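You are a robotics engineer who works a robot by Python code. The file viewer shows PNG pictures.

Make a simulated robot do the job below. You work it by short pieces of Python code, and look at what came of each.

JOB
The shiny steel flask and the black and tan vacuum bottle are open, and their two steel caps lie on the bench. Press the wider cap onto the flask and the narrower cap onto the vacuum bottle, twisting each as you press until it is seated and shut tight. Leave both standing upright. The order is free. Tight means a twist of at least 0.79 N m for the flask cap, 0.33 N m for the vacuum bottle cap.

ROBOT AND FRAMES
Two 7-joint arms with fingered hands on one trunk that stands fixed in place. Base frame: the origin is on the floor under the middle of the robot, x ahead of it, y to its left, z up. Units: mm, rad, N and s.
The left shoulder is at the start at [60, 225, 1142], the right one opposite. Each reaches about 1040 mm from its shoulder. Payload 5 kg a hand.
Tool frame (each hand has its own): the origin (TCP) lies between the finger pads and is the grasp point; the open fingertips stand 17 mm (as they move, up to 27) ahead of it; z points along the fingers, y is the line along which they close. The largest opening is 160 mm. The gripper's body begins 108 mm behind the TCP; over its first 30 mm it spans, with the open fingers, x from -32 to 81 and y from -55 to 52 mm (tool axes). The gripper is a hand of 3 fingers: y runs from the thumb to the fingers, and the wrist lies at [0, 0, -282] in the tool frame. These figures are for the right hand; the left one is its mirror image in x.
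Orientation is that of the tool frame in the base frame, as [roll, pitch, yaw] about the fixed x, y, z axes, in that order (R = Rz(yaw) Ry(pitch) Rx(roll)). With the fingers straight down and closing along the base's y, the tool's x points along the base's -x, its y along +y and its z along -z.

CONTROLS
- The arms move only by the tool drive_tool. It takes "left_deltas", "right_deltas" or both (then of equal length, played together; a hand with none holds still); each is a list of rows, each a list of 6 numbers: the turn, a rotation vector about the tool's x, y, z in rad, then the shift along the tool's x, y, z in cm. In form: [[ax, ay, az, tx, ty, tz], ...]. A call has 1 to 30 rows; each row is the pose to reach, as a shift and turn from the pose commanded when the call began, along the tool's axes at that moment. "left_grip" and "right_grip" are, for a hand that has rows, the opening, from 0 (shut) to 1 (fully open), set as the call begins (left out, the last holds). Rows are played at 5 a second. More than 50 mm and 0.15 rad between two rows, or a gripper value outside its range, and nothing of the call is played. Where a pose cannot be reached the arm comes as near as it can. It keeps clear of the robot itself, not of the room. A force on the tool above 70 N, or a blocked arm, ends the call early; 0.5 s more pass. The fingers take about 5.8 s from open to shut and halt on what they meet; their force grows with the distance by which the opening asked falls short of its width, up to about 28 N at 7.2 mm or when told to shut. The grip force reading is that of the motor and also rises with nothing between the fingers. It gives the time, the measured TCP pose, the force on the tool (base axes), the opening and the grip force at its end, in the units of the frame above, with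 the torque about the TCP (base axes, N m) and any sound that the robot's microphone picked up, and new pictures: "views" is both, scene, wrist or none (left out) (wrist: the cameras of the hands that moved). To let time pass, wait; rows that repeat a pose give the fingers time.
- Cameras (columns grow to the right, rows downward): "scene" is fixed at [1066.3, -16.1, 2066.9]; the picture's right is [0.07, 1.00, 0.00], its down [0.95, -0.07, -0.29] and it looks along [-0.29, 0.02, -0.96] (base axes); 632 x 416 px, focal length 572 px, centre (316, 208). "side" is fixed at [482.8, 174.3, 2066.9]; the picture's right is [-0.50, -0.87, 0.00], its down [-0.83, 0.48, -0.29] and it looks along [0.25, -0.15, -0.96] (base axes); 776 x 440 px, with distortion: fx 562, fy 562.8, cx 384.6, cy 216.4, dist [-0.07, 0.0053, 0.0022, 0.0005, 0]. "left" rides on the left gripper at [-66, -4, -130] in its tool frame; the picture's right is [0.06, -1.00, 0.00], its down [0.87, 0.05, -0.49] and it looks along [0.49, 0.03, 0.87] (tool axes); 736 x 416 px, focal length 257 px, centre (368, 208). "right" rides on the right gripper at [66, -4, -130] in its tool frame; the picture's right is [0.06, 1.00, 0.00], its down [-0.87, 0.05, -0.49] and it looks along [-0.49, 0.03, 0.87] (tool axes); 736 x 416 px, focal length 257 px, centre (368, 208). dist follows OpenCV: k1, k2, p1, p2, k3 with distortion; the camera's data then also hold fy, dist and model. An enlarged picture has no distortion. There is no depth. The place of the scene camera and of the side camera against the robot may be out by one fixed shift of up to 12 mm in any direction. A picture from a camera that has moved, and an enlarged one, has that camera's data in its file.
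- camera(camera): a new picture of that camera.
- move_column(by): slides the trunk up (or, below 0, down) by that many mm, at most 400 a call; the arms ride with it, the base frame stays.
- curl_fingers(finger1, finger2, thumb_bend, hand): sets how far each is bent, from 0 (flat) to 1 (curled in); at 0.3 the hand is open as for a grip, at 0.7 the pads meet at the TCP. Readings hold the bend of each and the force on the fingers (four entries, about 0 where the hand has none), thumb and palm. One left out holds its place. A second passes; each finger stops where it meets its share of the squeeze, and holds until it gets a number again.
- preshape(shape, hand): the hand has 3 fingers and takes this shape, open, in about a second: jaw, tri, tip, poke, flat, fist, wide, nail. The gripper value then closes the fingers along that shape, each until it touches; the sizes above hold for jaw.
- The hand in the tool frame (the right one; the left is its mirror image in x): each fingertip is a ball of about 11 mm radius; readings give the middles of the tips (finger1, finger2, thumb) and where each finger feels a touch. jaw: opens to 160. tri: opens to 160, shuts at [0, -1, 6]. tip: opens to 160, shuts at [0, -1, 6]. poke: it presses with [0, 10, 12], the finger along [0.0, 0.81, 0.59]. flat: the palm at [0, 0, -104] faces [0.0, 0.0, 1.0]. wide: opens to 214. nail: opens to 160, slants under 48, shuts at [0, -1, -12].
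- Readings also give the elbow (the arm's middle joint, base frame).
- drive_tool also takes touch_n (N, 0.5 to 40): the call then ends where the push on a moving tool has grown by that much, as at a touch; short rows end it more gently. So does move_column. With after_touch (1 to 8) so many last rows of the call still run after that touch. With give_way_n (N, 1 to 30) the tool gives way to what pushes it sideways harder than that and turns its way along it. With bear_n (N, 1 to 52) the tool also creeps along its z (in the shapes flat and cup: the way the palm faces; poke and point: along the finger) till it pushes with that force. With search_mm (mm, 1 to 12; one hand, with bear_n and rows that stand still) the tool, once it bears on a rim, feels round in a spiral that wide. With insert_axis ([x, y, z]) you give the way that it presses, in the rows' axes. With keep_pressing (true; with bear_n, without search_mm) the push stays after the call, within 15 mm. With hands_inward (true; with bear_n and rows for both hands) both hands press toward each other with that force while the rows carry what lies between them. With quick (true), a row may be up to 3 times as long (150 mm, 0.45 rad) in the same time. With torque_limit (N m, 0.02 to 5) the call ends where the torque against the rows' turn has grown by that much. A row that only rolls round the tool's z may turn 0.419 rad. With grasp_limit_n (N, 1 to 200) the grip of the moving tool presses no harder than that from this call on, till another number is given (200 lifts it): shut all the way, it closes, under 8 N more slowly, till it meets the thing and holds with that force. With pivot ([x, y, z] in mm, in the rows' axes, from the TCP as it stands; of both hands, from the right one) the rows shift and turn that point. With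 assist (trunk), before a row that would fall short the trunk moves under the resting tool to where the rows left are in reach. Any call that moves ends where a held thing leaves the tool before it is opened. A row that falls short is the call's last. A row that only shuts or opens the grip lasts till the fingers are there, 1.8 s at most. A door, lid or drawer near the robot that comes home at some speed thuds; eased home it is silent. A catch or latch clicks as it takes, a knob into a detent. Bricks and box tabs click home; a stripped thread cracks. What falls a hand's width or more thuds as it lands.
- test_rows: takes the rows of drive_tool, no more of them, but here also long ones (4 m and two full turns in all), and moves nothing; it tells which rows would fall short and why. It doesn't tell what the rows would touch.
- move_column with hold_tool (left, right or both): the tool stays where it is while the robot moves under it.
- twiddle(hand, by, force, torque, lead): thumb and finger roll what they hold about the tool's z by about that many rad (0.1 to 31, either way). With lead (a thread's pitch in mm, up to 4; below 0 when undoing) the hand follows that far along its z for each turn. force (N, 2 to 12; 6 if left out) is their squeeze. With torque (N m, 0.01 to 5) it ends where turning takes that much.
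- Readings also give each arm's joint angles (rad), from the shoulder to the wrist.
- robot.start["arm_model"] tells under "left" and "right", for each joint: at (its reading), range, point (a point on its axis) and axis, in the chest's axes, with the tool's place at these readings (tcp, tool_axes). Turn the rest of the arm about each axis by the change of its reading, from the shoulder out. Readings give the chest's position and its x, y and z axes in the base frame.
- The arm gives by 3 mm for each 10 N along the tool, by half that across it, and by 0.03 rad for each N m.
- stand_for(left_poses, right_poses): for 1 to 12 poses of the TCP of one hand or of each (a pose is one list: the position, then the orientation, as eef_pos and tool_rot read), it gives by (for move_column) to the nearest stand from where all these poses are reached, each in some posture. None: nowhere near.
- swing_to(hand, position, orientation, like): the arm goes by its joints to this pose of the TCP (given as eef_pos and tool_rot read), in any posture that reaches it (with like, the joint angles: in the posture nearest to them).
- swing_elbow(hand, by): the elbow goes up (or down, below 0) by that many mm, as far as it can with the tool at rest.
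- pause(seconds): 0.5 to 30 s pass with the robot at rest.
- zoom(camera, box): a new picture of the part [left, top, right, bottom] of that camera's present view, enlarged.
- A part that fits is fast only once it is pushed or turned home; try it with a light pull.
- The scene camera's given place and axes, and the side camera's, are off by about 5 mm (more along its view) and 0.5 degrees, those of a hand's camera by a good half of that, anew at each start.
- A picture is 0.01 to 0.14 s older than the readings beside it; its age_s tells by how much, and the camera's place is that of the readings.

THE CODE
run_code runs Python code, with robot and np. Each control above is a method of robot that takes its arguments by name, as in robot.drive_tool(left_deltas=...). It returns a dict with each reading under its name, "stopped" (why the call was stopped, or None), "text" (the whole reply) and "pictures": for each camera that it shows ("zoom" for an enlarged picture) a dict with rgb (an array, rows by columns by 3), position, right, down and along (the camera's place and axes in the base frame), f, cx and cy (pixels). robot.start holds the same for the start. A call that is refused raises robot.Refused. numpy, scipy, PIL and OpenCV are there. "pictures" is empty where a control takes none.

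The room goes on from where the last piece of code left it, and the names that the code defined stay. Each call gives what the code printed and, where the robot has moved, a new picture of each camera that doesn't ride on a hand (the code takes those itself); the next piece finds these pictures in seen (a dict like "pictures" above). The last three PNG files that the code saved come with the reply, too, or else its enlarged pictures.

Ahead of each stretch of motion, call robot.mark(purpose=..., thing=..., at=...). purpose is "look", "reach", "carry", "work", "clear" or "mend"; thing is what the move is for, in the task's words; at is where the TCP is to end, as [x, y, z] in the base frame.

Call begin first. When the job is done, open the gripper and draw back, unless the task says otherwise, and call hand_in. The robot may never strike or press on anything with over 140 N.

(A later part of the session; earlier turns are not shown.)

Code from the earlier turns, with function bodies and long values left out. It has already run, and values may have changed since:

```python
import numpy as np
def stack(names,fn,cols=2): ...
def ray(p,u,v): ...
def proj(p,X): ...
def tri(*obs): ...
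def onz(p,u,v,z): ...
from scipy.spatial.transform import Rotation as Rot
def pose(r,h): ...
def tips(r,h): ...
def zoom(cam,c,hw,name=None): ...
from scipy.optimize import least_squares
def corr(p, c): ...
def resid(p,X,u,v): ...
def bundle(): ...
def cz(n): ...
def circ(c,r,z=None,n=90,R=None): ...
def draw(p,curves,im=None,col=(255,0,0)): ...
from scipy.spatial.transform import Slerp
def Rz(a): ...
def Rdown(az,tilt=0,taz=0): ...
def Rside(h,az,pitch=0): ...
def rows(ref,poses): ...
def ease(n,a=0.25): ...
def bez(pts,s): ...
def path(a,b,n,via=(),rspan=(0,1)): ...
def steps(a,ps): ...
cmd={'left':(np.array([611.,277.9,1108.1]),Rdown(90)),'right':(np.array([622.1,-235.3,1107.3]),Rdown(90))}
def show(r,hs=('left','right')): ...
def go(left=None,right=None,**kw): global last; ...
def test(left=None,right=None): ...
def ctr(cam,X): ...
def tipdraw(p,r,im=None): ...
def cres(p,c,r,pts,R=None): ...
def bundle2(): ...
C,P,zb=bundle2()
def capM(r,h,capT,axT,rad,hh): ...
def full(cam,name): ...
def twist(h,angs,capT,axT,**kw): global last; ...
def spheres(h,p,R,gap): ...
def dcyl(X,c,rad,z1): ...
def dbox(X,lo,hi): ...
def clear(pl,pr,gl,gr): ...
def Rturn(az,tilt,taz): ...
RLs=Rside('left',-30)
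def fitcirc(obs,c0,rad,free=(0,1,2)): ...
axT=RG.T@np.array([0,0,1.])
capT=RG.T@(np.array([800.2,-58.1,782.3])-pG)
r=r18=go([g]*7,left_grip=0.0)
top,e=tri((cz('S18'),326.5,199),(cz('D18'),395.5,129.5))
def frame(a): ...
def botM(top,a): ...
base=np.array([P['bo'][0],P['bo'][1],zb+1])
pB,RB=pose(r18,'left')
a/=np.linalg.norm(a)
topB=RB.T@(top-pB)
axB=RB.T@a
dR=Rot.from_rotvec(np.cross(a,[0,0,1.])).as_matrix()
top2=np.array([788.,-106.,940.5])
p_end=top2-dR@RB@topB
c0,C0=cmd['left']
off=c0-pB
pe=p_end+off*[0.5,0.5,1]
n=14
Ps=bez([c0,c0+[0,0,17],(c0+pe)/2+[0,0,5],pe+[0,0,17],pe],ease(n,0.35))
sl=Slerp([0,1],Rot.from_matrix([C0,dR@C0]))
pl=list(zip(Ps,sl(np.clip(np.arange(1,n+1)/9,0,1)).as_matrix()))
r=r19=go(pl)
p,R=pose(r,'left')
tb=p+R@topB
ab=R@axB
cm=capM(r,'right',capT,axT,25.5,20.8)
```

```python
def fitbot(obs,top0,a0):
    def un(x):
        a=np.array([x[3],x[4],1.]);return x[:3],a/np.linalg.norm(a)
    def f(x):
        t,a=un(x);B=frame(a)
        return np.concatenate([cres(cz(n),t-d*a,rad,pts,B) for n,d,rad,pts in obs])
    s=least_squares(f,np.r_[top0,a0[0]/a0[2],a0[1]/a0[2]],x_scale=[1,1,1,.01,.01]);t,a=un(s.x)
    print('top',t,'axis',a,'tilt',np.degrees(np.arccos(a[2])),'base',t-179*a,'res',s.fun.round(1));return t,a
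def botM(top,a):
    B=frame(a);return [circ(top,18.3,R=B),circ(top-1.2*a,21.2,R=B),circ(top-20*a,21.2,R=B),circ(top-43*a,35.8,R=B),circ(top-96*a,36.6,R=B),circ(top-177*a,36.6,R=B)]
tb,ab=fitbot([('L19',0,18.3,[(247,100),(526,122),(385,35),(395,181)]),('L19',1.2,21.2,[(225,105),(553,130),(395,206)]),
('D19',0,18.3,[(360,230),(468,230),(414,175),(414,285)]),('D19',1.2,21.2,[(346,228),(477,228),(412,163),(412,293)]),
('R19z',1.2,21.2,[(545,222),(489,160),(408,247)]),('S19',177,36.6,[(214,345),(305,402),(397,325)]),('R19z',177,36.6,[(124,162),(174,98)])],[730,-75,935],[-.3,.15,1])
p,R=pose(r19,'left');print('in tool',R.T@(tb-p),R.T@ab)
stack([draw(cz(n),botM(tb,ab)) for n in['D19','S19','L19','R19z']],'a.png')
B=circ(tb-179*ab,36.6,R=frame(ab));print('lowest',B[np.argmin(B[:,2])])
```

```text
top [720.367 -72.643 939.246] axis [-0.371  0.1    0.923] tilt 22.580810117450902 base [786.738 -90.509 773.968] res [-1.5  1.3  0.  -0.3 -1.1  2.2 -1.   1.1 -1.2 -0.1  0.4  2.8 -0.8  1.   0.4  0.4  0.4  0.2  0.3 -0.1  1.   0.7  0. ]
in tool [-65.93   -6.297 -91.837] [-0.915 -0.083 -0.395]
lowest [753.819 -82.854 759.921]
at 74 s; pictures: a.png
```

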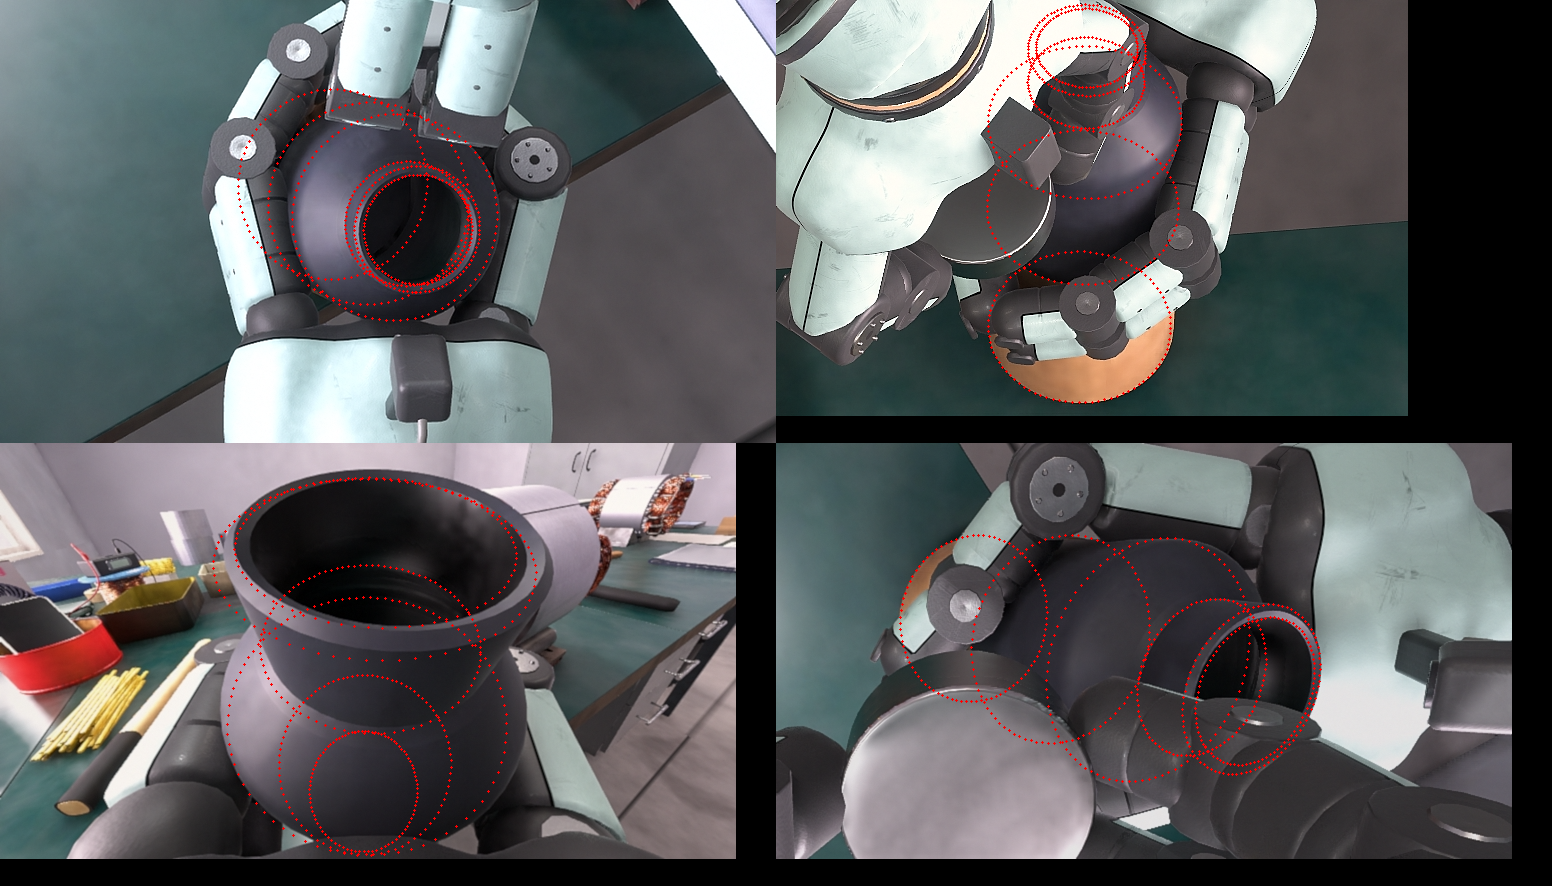

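```python
pB,RB=pose(r19,'left')
topB=RB.T@(tb-pB);axB=RB.T@ab
gB=topB-72*axB   # middle of the cage
rv=np.cross(ab,[0,0,1.]);rv=rv/np.linalg.norm(rv)*np.arccos(ab[2])
Rup=Rot.from_rotvec(rv).as_matrix()@RB
c0,C0=cmd['left'];g0=c0+C0@gB;g1=np.array([790.,-104.,zb+107+10.5]);print(g0,pB+RB@gB,g1)
n=14;s=ease(n,0.3)
G=bez([g0,g0+[6,0,17],g1+[-15,5,3],g1],s)
sl=Slerp([0,1],Rot.from_matrix([C0,Rup]));Rs=sl(np.clip((s-0.1)/0.9,0,1)).as_matrix()
pl=[(g-R@gB,R) for g,R in zip(G,Rs)]
pr=path(cmd['right'],(np.array([778.,-116.,1030.]),cmd['right'][1]),5);pr+=[pr[-1]]*(n-5)
test(pl,pr)
for (p,R),b in zip(pl,pr):
    A,ra=spheres('left',p,R,15);B,rb=spheres('right',*b,43)
    print(p.round(),(p+R@topB).round(),circ(p+R@(topB-179*axB),36.6,R=frame(R@axB))[:,2].min().round(1),(np.linalg.norm(A[:,None]-B[None],axis=2)-ra[:,None]-rb[None]).min().round(),(dbox(A,[780,-400,760],[990,-195,960])-ra).min().round())
```

```text
[742.199 -81.683 865.637] [747.064 -79.829 872.765] [ 790.    -104.     879.028]
left (np.float64(5.820530482922104), 0.043091257479532734)
right (np.float64(12.19107141403996), 3.4741607654876315e-17)
every row is in reach
left fingertips at the last pose, as now bent (base frame): [[850.0, -129.0, 867.0], [839.0, -124.0, 840.0], [835.0, -140.0, 855.0]]
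right fingertips at the last pose, as now bent (base frame): [[745.0, -107.0, 1024.0], [765.0, -84.0, 1025.0], [803.0, -136.0, 1027.0]]
[ 797. -113.  864.] [717. -74. 933.] 753.4 63.0 45.0
[ 798. -113.  866.] [718. -74. 935.] 755.3 67.0 45.0
[ 800. -114.  869.] [720. -75. 938.] 758.2 71.0 44.0
[ 804. -115.  870.] [726. -77. 942.] 761.3 70.0 41.0
[ 808. -117.  870.] [733. -80. 946.] 764.1 65.0 38.0
[ 813. -120.  869.] [741. -84. 949.] 766.2 56.0 35.0
[ 818. -122.  867.] [749. -87. 950.] 767.7 49.0 32.0
[ 822. -125.  865.] [757. -91. 952.] 768.9 43.0 29.0
[ 827. -128.  863.] [766. -94. 952.] 769.9 36.0 27.0
[ 831. -130.  860.] [774. -98. 952.] 770.8 31.0 24.0
[ 835. -132.  857.] [ 781. -101.  952.] 771.4 28.0 22.0
[ 838. -133.  856.] [ 786. -103.  951.] 771.8 27.0 21.0
[ 840. -133.  854.] [ 789. -104.  951.] 772.0 27.0 20.0
[ 840. -134.  854.] [ 790. -104.  951.] 772.0 27.0 20.0
at 74 s; pictures: scene, side
```

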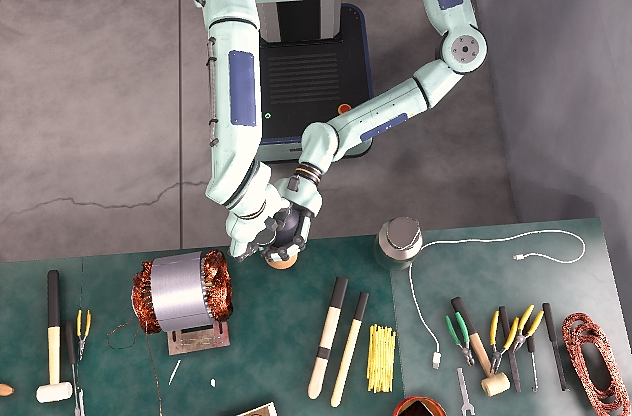

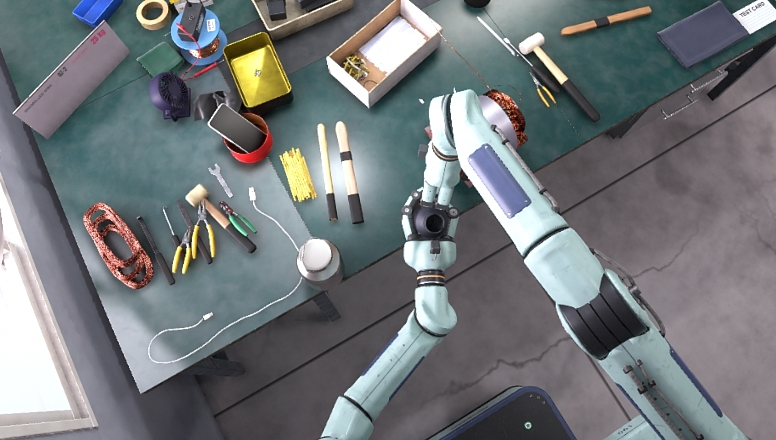

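```python
print(cz('R17')['position'])
for uv in[(302,15),(297,45),(270,90),(235,120),(205,150)]:
    print(uv,[onz(cz('R17'),*uv,z).round() for z in(800,860,930)])
for uv in[(100,10),(120,130),(132,230),(110,280)]:
    print(uv,[onz(cz('S18'),*uv,z).round() for z in(800,860,930)])
```

```text
[ 746.237 -170.248 1113.736]
(302, 15) [array([ 782., -233.,  800.]), array([ 775., -221.,  860.]), array([ 767., -207.,  930.])]
(297, 45) [array([ 803., -218.,  800.]), array([ 792., -209.,  860.]), array([ 780., -198.,  930.])]
(270, 90) [array([ 858., -206.,  800.]), array([ 836., -199.,  860.]), array([ 812., -191.,  930.])]
(235, 120) [array([ 916., -208.,  800.]), array([ 883., -201.,  860.]), array([ 846., -192.,  930.])]
(205, 150) [array([ 976., -207.,  800.]), array([ 932., -200.,  860.]), array([ 881., -192.,  930.])]
(100, 10) [array([ 810., -212.,  800.]), array([ 822., -202.,  860.]), array([ 837., -191.,  930.])]
(120, 130) [array([ 862., -205.,  800.]), array([ 872., -196.,  860.]), array([ 883., -185.,  930.])]
(132, 230) [array([ 904., -201.,  800.]), array([ 912., -192.,  860.]), array([ 921., -182.,  930.])]
(110, 280) [array([ 924., -211.,  800.]), array([ 931., -201.,  860.]), array([ 939., -191.,  930.])]
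at 74 s; pictures: none, as the robot has not moved
```

```python
pl=[(p+[0,2*u,0],R) for (p,R),u in zip(pl,s)]
robot.mark(purpose='mend',thing='vacuum bottle',at=[840,-132,854])
r=r20=go(pl,pr)
p,R=pose(r,'left');tb=p+R@topB;ab=R@axB;print(tb,ab)
zoom('side',(430,200),62,'D20');zoom('scene',(275,245),55,'S20');full('left','L20');zoom('right',(385,140),110,'R20z')
stack([draw(cz(n),botM(tb,ab)) for n in['D20','S20','L20','R20z']],'a.png');stack(['D20','S20','L20','R20z'],'b.png')
```

```text
t 77.5 stopped None chest [0.6, -0.6, 1141.4] {"left joints allow a turn about the tool's z of": [6.283, -3.491], "right joints allow a turn about the tool's z of": [6.283, 0.0]}
left {'eef_pos': [841.0, -131.2, 853.6], 'tool_rot': [-2.93, 1.157, 2.823], 'wrist_force': [-0.6, -0.6, -2.0], 'ft_torque': [-0.1, -0.1, 0.0], 'finger_gap': 15.2, 'grip_force': 28.0, 'shape': 'jaw', 'bend': [0.72, 0.72, 0.68], 'finger forces': [17.6, 15.0, 0.1, 0.0, 32.8, 0.0], 'fingertips': [[-15.5, 7.6, 1.2], [14.9, 8.7, -0.8], [0.2, -8.0, -1.2]], 'touch': [[-16.2, 31.4, -79.9], [15.4, 35.7, -67.9], [-2.4, -33.1, -80.1]], 'joint angles': [0.267, 1.559, 0.862, 1.408, 0.319, -0.672, 0.342], 'elbow': [456.5, 291.8, 1096.3]}
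  err [ 0.927  0.481 -0.308] [-0.002 -0.001 -0.007]
right {'eef_pos': [779.9, -116.2, 1029.1], 'tool_rot': [-3.14, 0.034, -2.27], 'wrist_force': [-0.3, -0.3, -0.5], 'ft_torque': [-0.01, 0.0, 0.0], 'finger_gap': 42.3, 'grip_force': 28.7, 'shape': 'jaw', 'bend': [0.6, 0.6, 0.59], 'finger forces': [11.9, 14.0, 0.0, 0.1, 25.9, 0.1], 'fingertips': [[15.3, 30.8, 6.2], [-14.8, 30.2, 6.5], [-0.1, -33.6, 4.2]], 'touch': [[12.4, 23.8, 5.9], [-12.5, 23.6, 5.9], [0.0, -23.7, 3.7]], 'joint angles': [-0.44, 1.183, -0.82, 0.663, -0.117, 1.751, -2.981], 'elbow': [417.9, -139.1, 1310.4]}
  err [ 1.9 -0.2 -0.9] [-0.003 -0.002 -0.001]
[ 791.065 -100.903  950.601] [-0.001  0.002  1.   ]
at 78 s; pictures: scene, side, a.png, b.png
```

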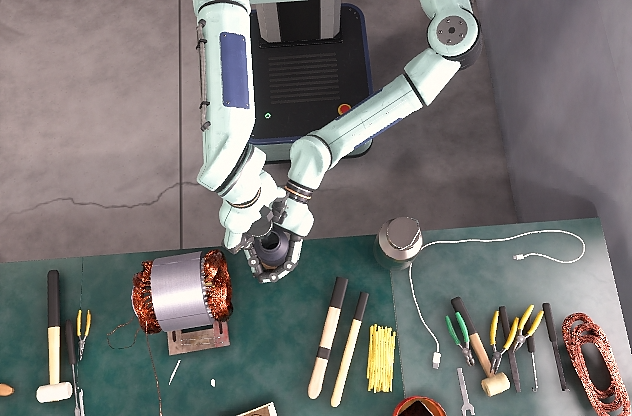

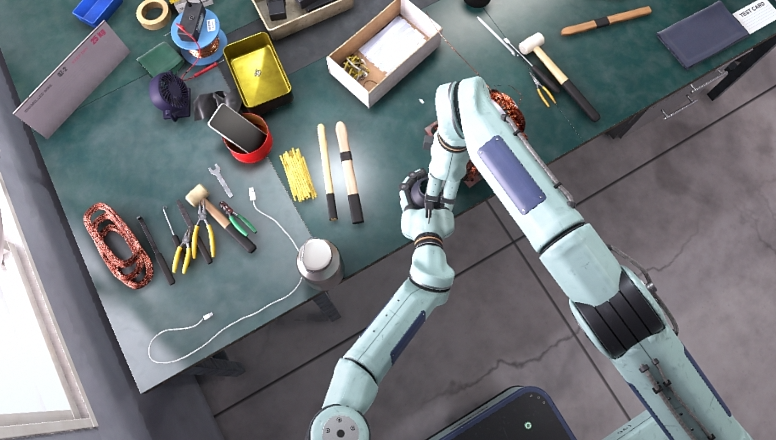

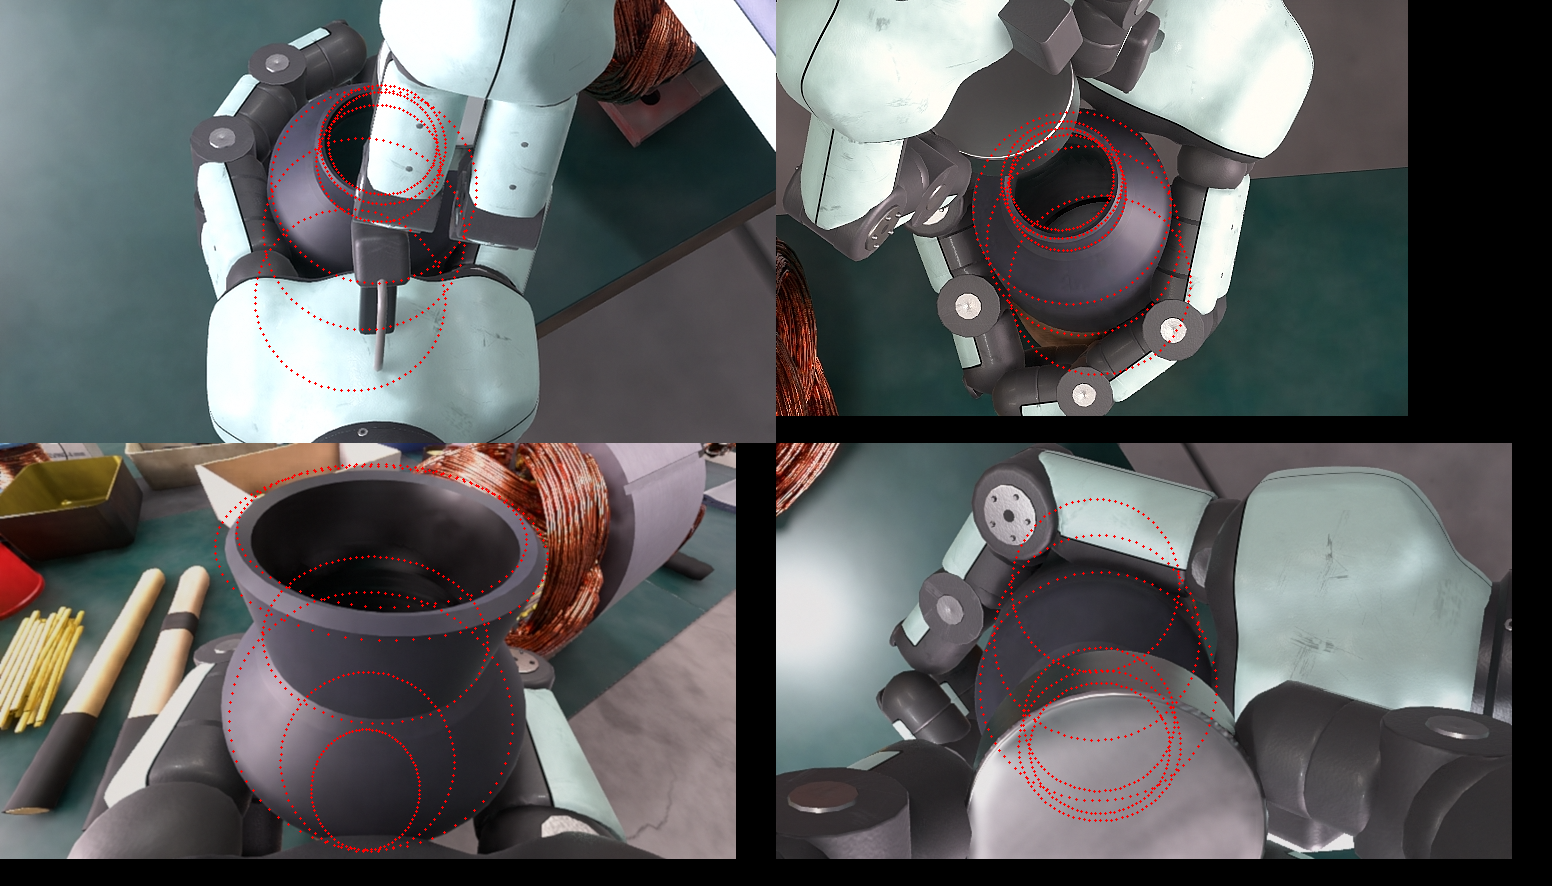

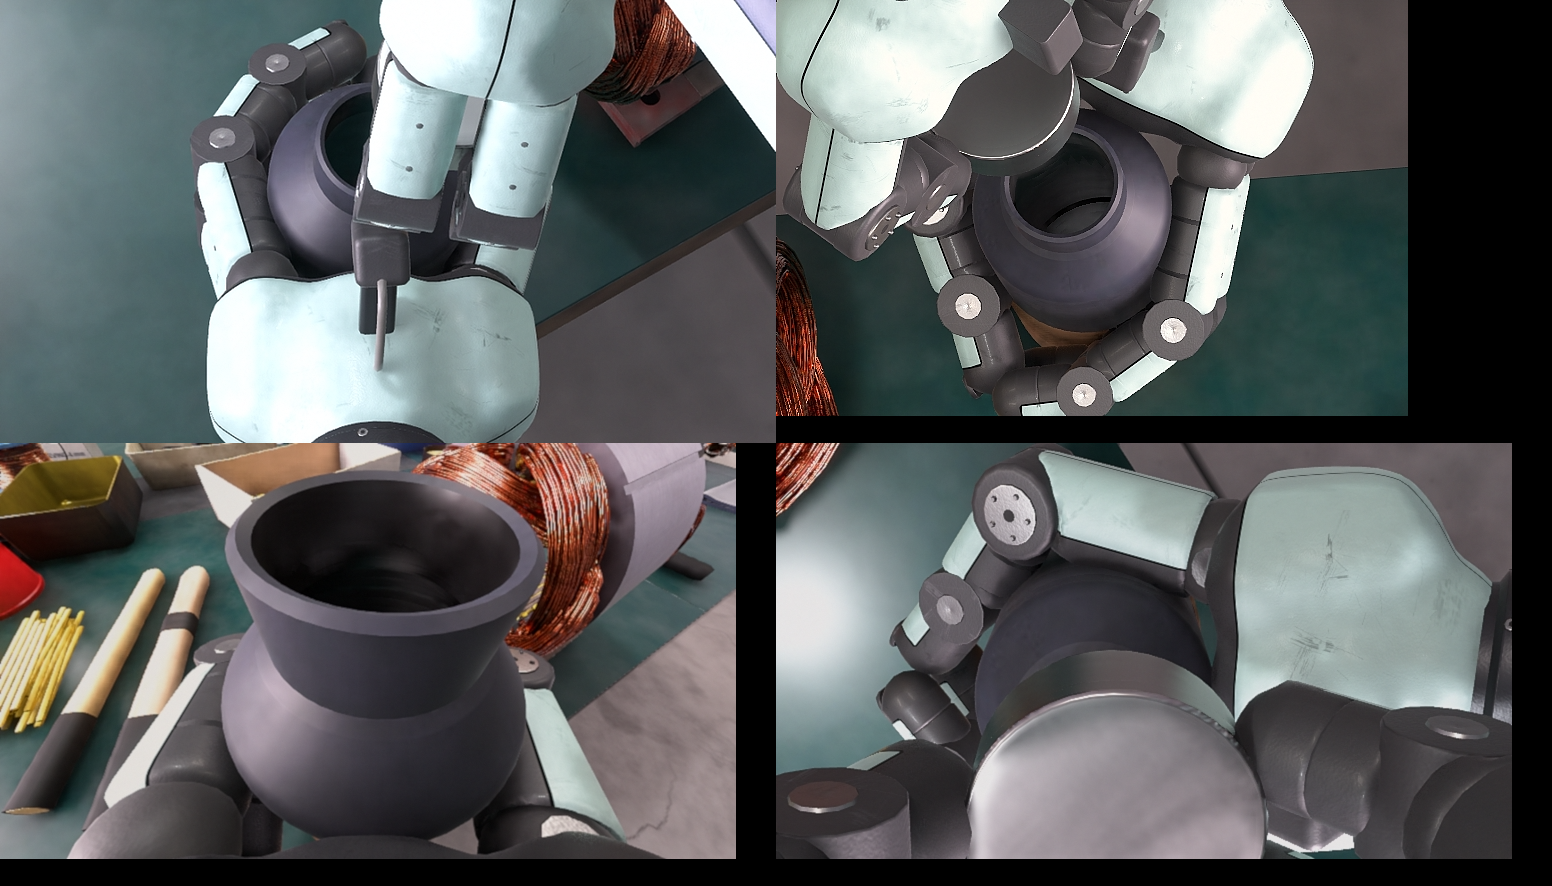

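```python
c0,C0=cmd['left'];g0=c0+C0@gB
ps=[]
for i,d in enumerate((2,4.5,7,9,10.5,12,13.5,15)):
    u=min(1,(i+1)/3);R=Rot.from_rotvec(-0.015*u*RLs[:,1]).as_matrix()@C0
    ps.append((g0+[-1*u,-1*u,-d]-R@gB,R))
robot.mark(purpose='mend',thing='vacuum bottle',at=[840,-132,843])
r=r21=go(ps,touch_n=3)
p,R=pose(r,'left');tb=p+R@topB;ab=R@axB;print(tb,ab)
zoom('side',(430,200),62,'D21');zoom('scene',(275,245),55,'S21');full('left','L21');zoom('right',(385,140),110,'R21z')
stack([draw(cz(n),botM(np.array([790,-102,940.5]),np.array([0,0,1.]))) for n in['D21','S21','L21','R21z']],'a.png')
```

```text
t 79.2 stopped stopped in row 6 (left hand): the force on the tool changed by as much as was asked; the commanded pose now lies on the row's line, as far along as the tool got chest [0.4, -0.6, 1141.4] {"left joints allow a turn about the tool's z of": [6.283, -3.491], 'stopped in row 6 (left hand)': "the force on the tool changed by as much as was asked; the commanded pose now lies on the row's line, as far along as the tool got"}
left {'eef_pos': [838.9, -130.9, 846.2], 'tool_rot': [-2.935, 1.168, 2.82], 'wrist_force': [-0.1, 0.3, 0.2], 'ft_torque': [-0.03, -0.04, -0.03], 'finger_gap': 15.2, 'grip_force': 28.1, 'shape': 'jaw', 'bend': [0.72, 0.72, 0.68], 'finger forces': [18.0, 15.3, 0.0, 0.0, 33.3, 0.0], 'fingertips': [[-15.5, 7.6, 1.2], [15.2, 6.8, -0.1], [0.2, -8.0, -1.2]], 'touch': [[-15.8, 32.2, -80.0], [15.4, 34.8, -68.1], [-1.2, -32.9, -79.6]], 'joint angles': [0.276, 1.581, 0.869, 1.401, 0.281, -0.675, 0.351], 'elbow': [451.6, 292.3, 1088.5]}
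  err [0. 0. 0.] [0. 0. 0.]
[ 787.847 -100.531  942.594] [-0.012  0.004  1.   ]
at 79 s; pictures: scene, side, a.png
```

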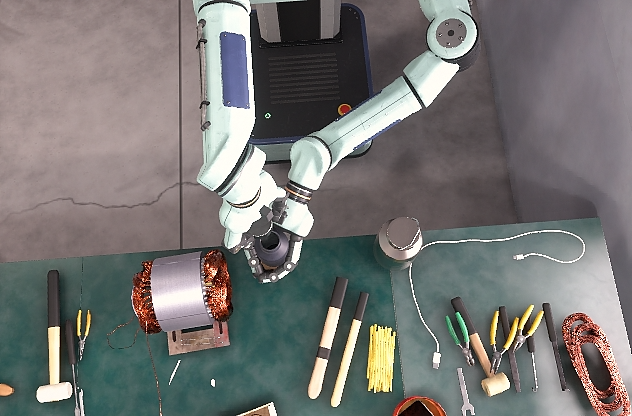

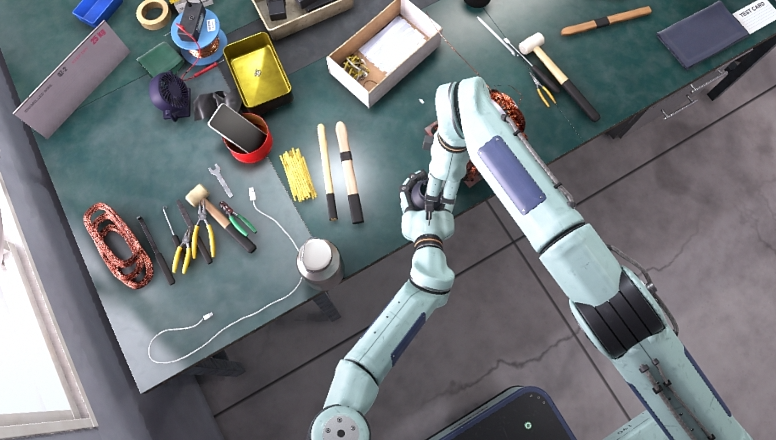

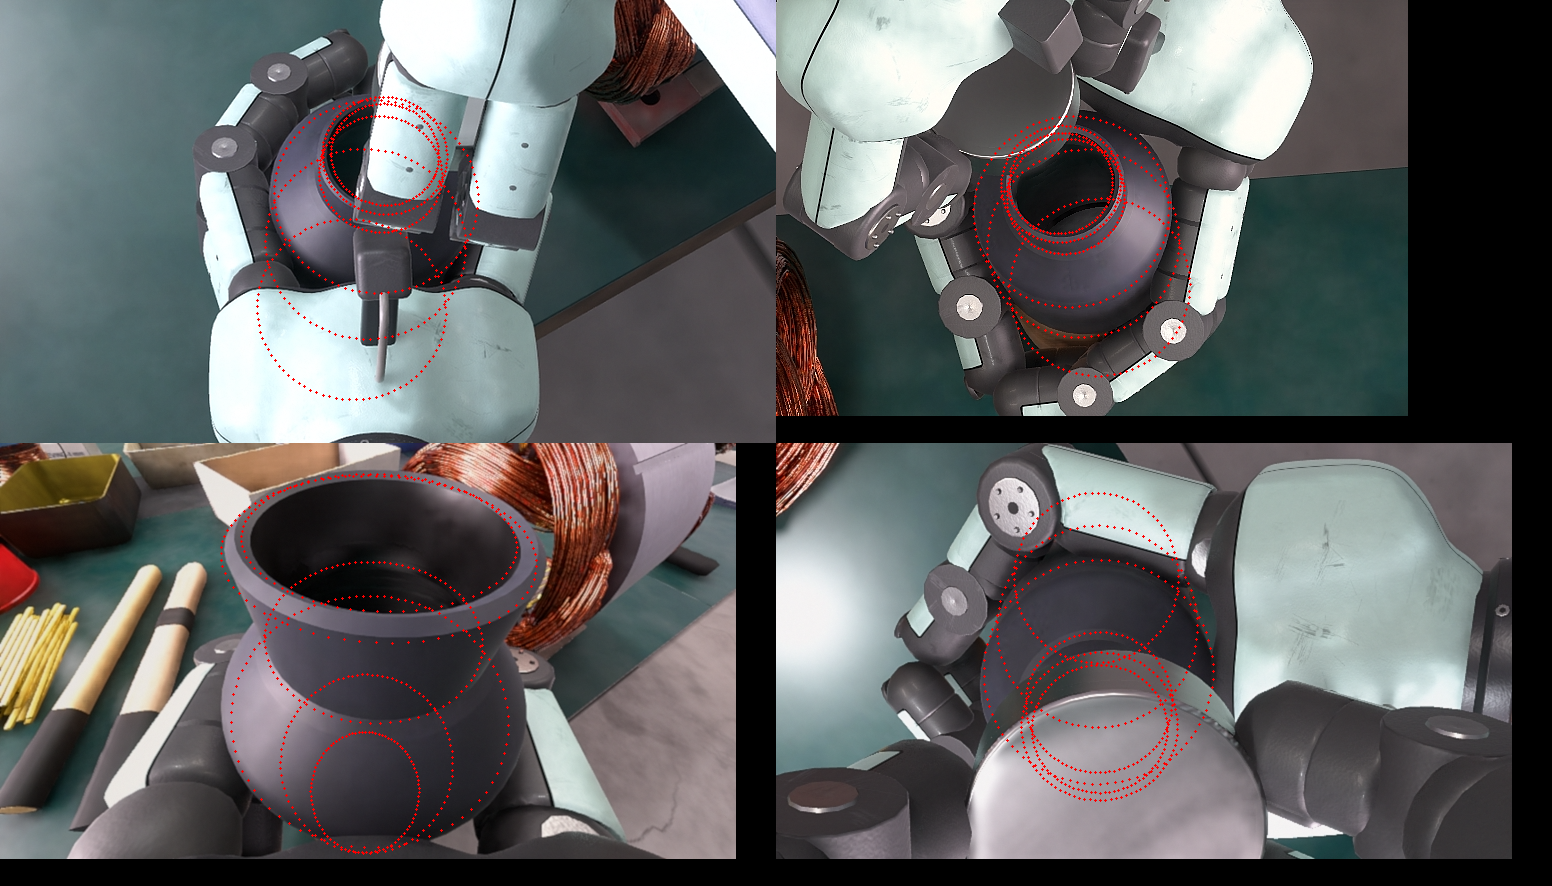

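```python
r=r22=robot.drive_tool(left_deltas=[[0]*6]*2,left_grip=72/160);cmd['left']=pose(r,'left');show(r,['left'])
zoom('side',(430,200),62,'D22');zoom('scene',(275,252),55,'S22');full('left','L22');zoom('right',(385,140),110,'R22z')
stack([draw(cz(n),botM(np.array([790,-102,940.5]),np.array([0,0,1.]))) for n in['D22','S22','L22','R22z']],'a.png');stack(['D22','S22'],'b.png')
```

```text
t 81.2 stopped None chest [0.5, -0.6, 1141.4] {"left joints allow a turn about the tool's z of": [6.283, -3.491]}
left {'eef_pos': [839.1, -131.4, 846.7], 'tool_rot': [-2.935, 1.168, 2.822], 'wrist_force': [0.0, 0.6, -0.8], 'mean force': [-0.15, 0.05, 0.37], 'ft_torque': [-0.03, -0.05, -0.01], 'finger_gap': 71.6, 'grip_force': 0.0, 'shape': 'jaw', 'bend': [0.52, 0.52, 0.52], 'finger forces': [0.1, 0.0, 0.0, 0.0, 0.0, 0.4], 'fingertips': [[-15.0, 46.2, 5.6], [14.6, 47.2, 5.8], [0.2, -48.4, 5.2]], 'joint angles': [0.278, 1.581, 0.869, 1.407, 0.281, -0.679, 0.353], 'elbow': [451.6, 292.3, 1088.5]}
  err [0. 0. 0.] [0. 0. 0.]
at 81 s; pictures: scene, side, a.png, b.png
```

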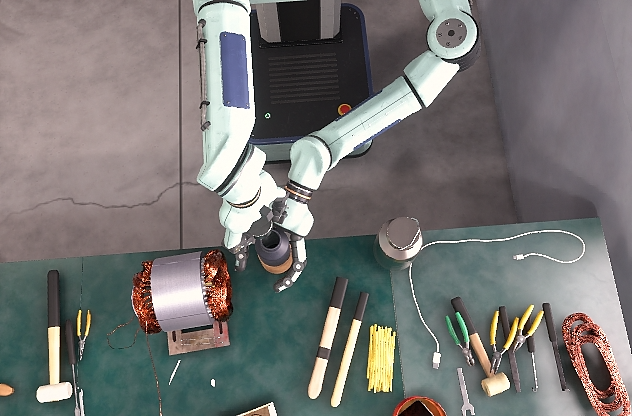

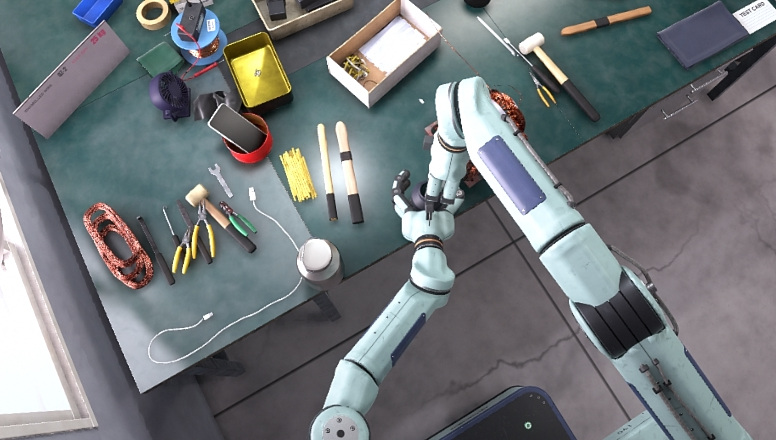

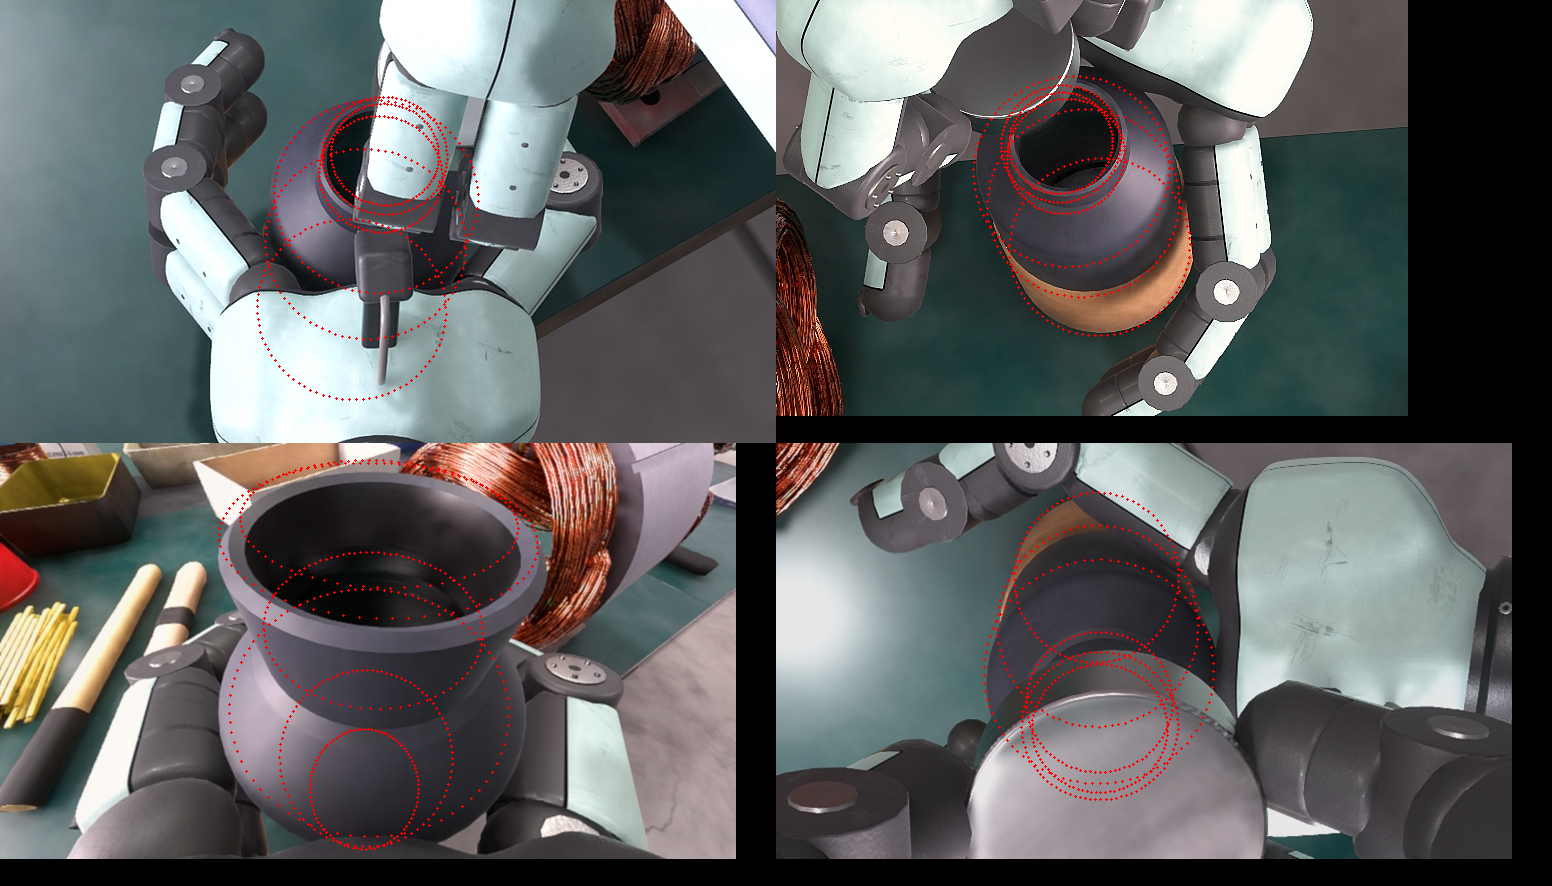

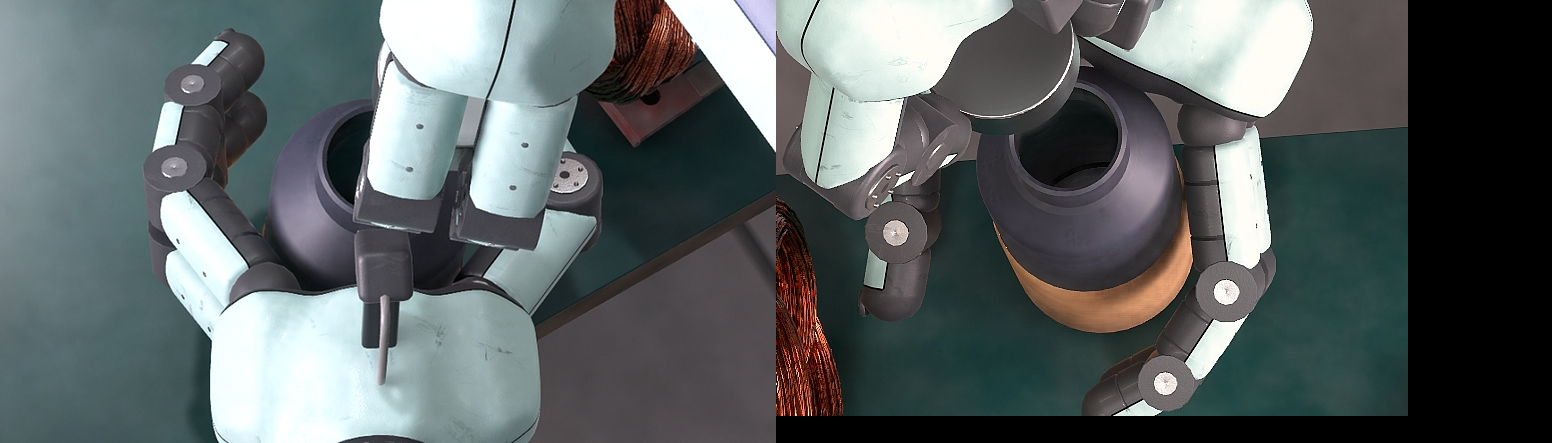

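```python
bc=onz(cz('S22'),293,140,940.5);print(bc,onz(cz('S22'),327,246,763))
bc=np.array([788.8,-101.3,0])
c0,C0=cmd['left']
t=((c0-bc)@C0[:,0])/C0[2,0];a0=np.array([bc[0],bc[1],t]);l0=C0.T@(a0-c0);print(a0,l0)
RH=Rside('left',-18);a1=np.array([bc[0],bc[1],828.]);l1=np.array([0,0,-56.5])
n=10;s=ease(n,0.35);sl=Slerp([0,1],Rot.from_matrix([C0,RH]))
pl=[]
for u in s:
    R=sl(u).as_matrix();w=min(1,u*3)
    pl.append((a0+(a1-a0)*u-R@(l0+(l1-l0)*w),R))
test(pl)
robot.mark(purpose='mend',thing='vacuum bottle',at=[float(v) for v in pl[-1][0].round()])
r=r23=go(pl)
p,R=pose(r,'left');print(R.T@(a1-p))
zoom('side',(430,205),62,'D23');zoom('scene',(275,252),55,'S23');full('left','L23');zoom('right',(385,130),110,'R23z')
bm=botM(np.array([bc[0],bc[1],940.5]),np.array([0,0,1.]))
stack([draw(cz(n),bm) for n in['D23','S23','L23','R23z']],'a.png')
```

```text
[789.333 -98.947 940.5  ] [ 789.969 -100.546  763.   ]
[ 788.8   -101.3    871.077] [  0.     -0.255 -63.484]
left (np.float64(3.9096473096580096), 0.06992642127303443)
every row is in reach
left fingertips at the last pose, as now bent (base frame): [[863.0, -78.0, 843.0], [863.0, -77.0, 813.0], [833.0, -167.0, 828.0]]
t 83.6 stopped None chest [0.5, -0.7, 1140.9] {"left joints allow a turn about the tool's z of": [5.411, -2.443]}
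left {'eef_pos': [843.5, -120.5, 826.9], 'tool_rot': [-1.429, 1.565, -1.737], 'wrist_force': [0.3, -0.3, -0.7], 'ft_torque': [0.05, -0.01, 0.01], 'finger_gap': 71.9, 'grip_force': 0.0, 'shape': 'jaw', 'bend': [0.52, 0.52, 0.52], 'finger forces': [0.0, 0.0, 0.0, 0.0, 0.1, 0.1], 'fingertips': [[-15.0, 46.2, 5.6], [14.6, 47.2, 5.8], [0.2, -48.4, 5.2]], 'joint angles': [0.314, 1.892, 0.913, 1.262, -0.318, -1.115, 0.787], 'elbow': [426.7, 253.5, 972.1]}
  err [ 0.965 -1.741 -1.1  ] [-0.006  0.001  0.006]
[ -1.157   1.708 -57.946]
at 84 s; pictures: scene, side, a.png
```

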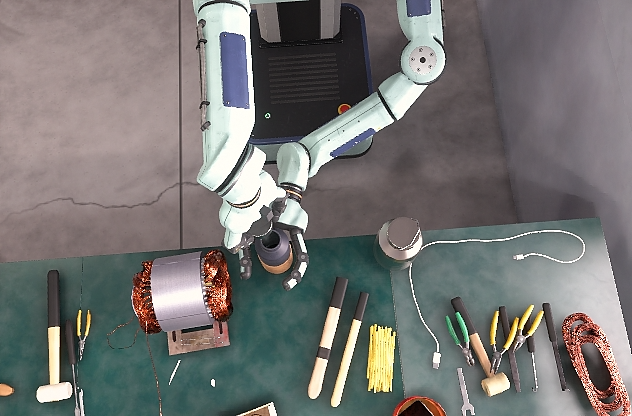

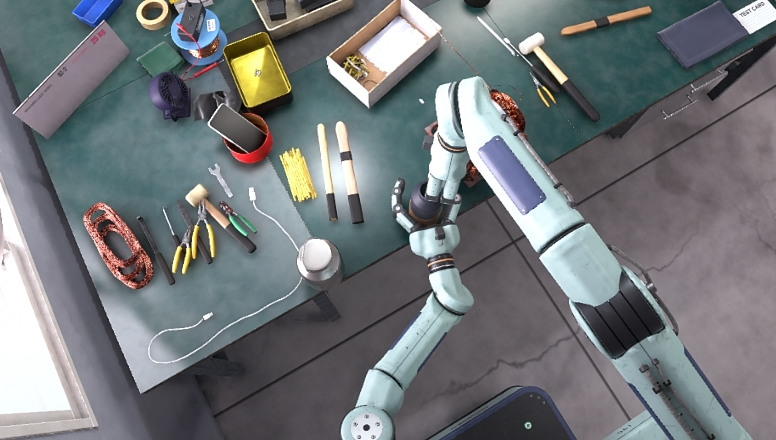

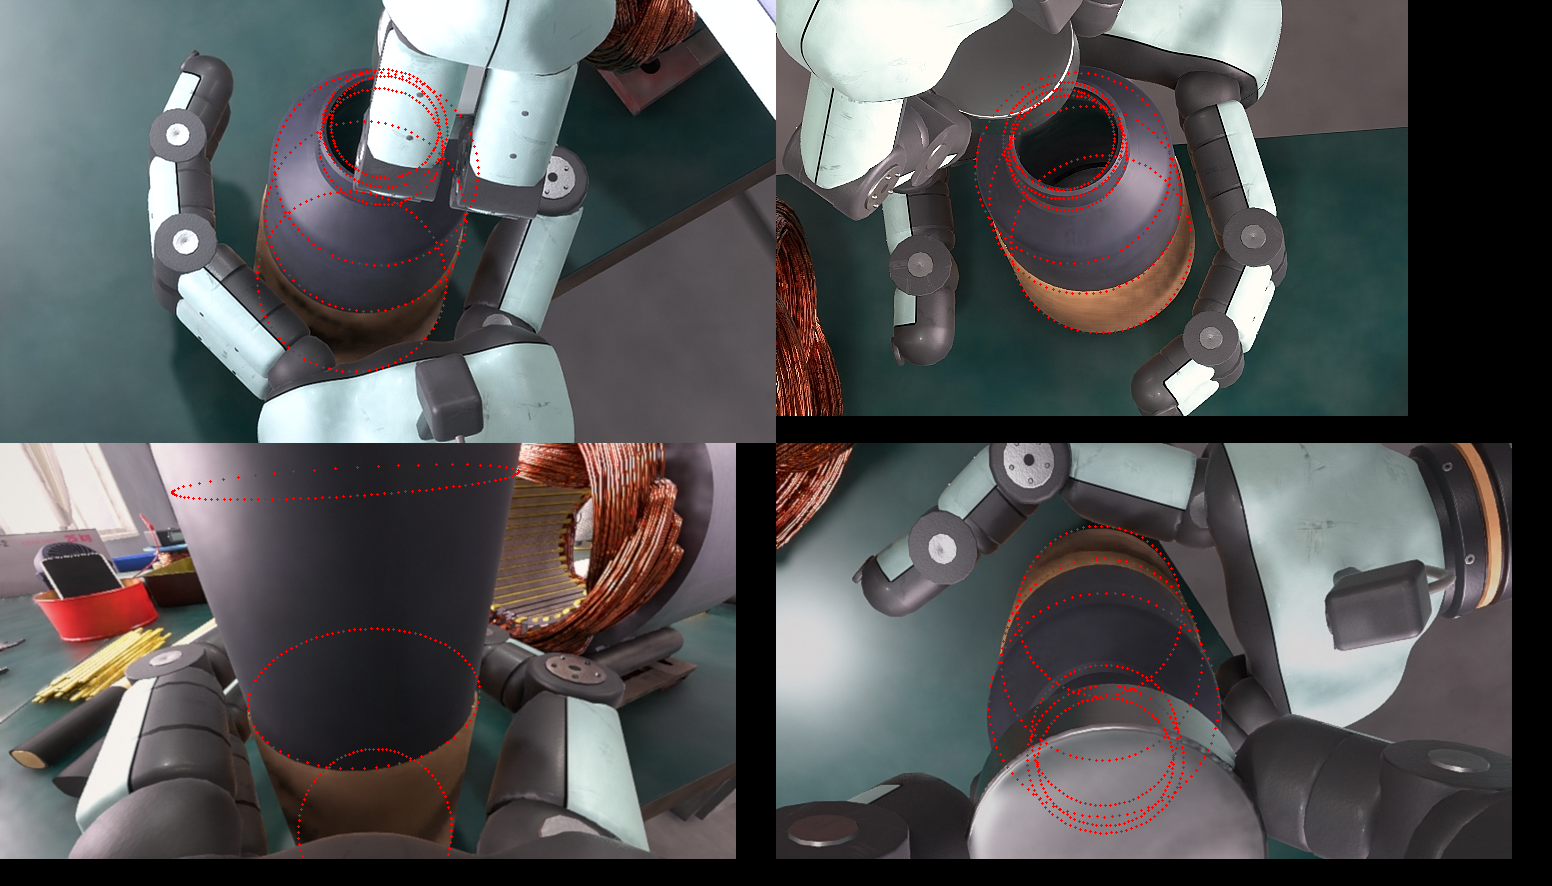

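```python
g=(cmd['left'][0]+2.2*RH[:,1]-1.0*RH[:,2],RH)
r=r24=go([g]*14,left_grip=0.0)
zoom('side',(430,205),62,'D24');zoom('scene',(275,252),55,'S24');full('left','L24');zoom('right',(385,130),110,'R24z')
bm=botM(np.array([789.3,-100.3,940.5]),np.array([0,0,1.]))
stack([draw(cz(n),bm) for n in['D24','S24','L24','R24z']],'a.png');stack(['S23','S24'],'b.png')
```

```text
t 86.9 stopped None chest [0.5, -0.7, 1140.9] {"left joints allow a turn about the tool's z of": [5.411, -2.443]}
left {'eef_pos': [842.3, -118.4, 826.5], 'tool_rot': [-1.799, 1.567, -2.11], 'wrist_force': [0.3, 1.1, 0.3], 'mean force': [0.12, 0.03, -0.05], 'ft_torque': [0.05, 0.02, -0.04], 'finger_gap': 11.6, 'grip_force': 28.2, 'shape': 'jaw', 'bend': [0.72, 0.72, 0.68], 'finger forces': [13.2, 14.9, 0.0, 0.0, 27.6, 0.0], 'fingertips': [[-14.2, 7.9, 1.9], [15.5, 7.0, 2.1], [-0.1, -10.9, 2.0]], 'touch': [[-14.7, 34.7, -65.1], [14.9, 35.9, -65.3], [-0.3, -28.2, -36.2]], 'joint angles': [0.319, 1.89, 0.911, 1.269, -0.316, -1.115, 0.784], 'elbow': [425.0, 256.3, 969.5]}
  err [ 0.037 -2.042 -1.5  ] [-0.003  0.002  0.003]
at 87 s; pictures: scene, side, a.png, b.png
```

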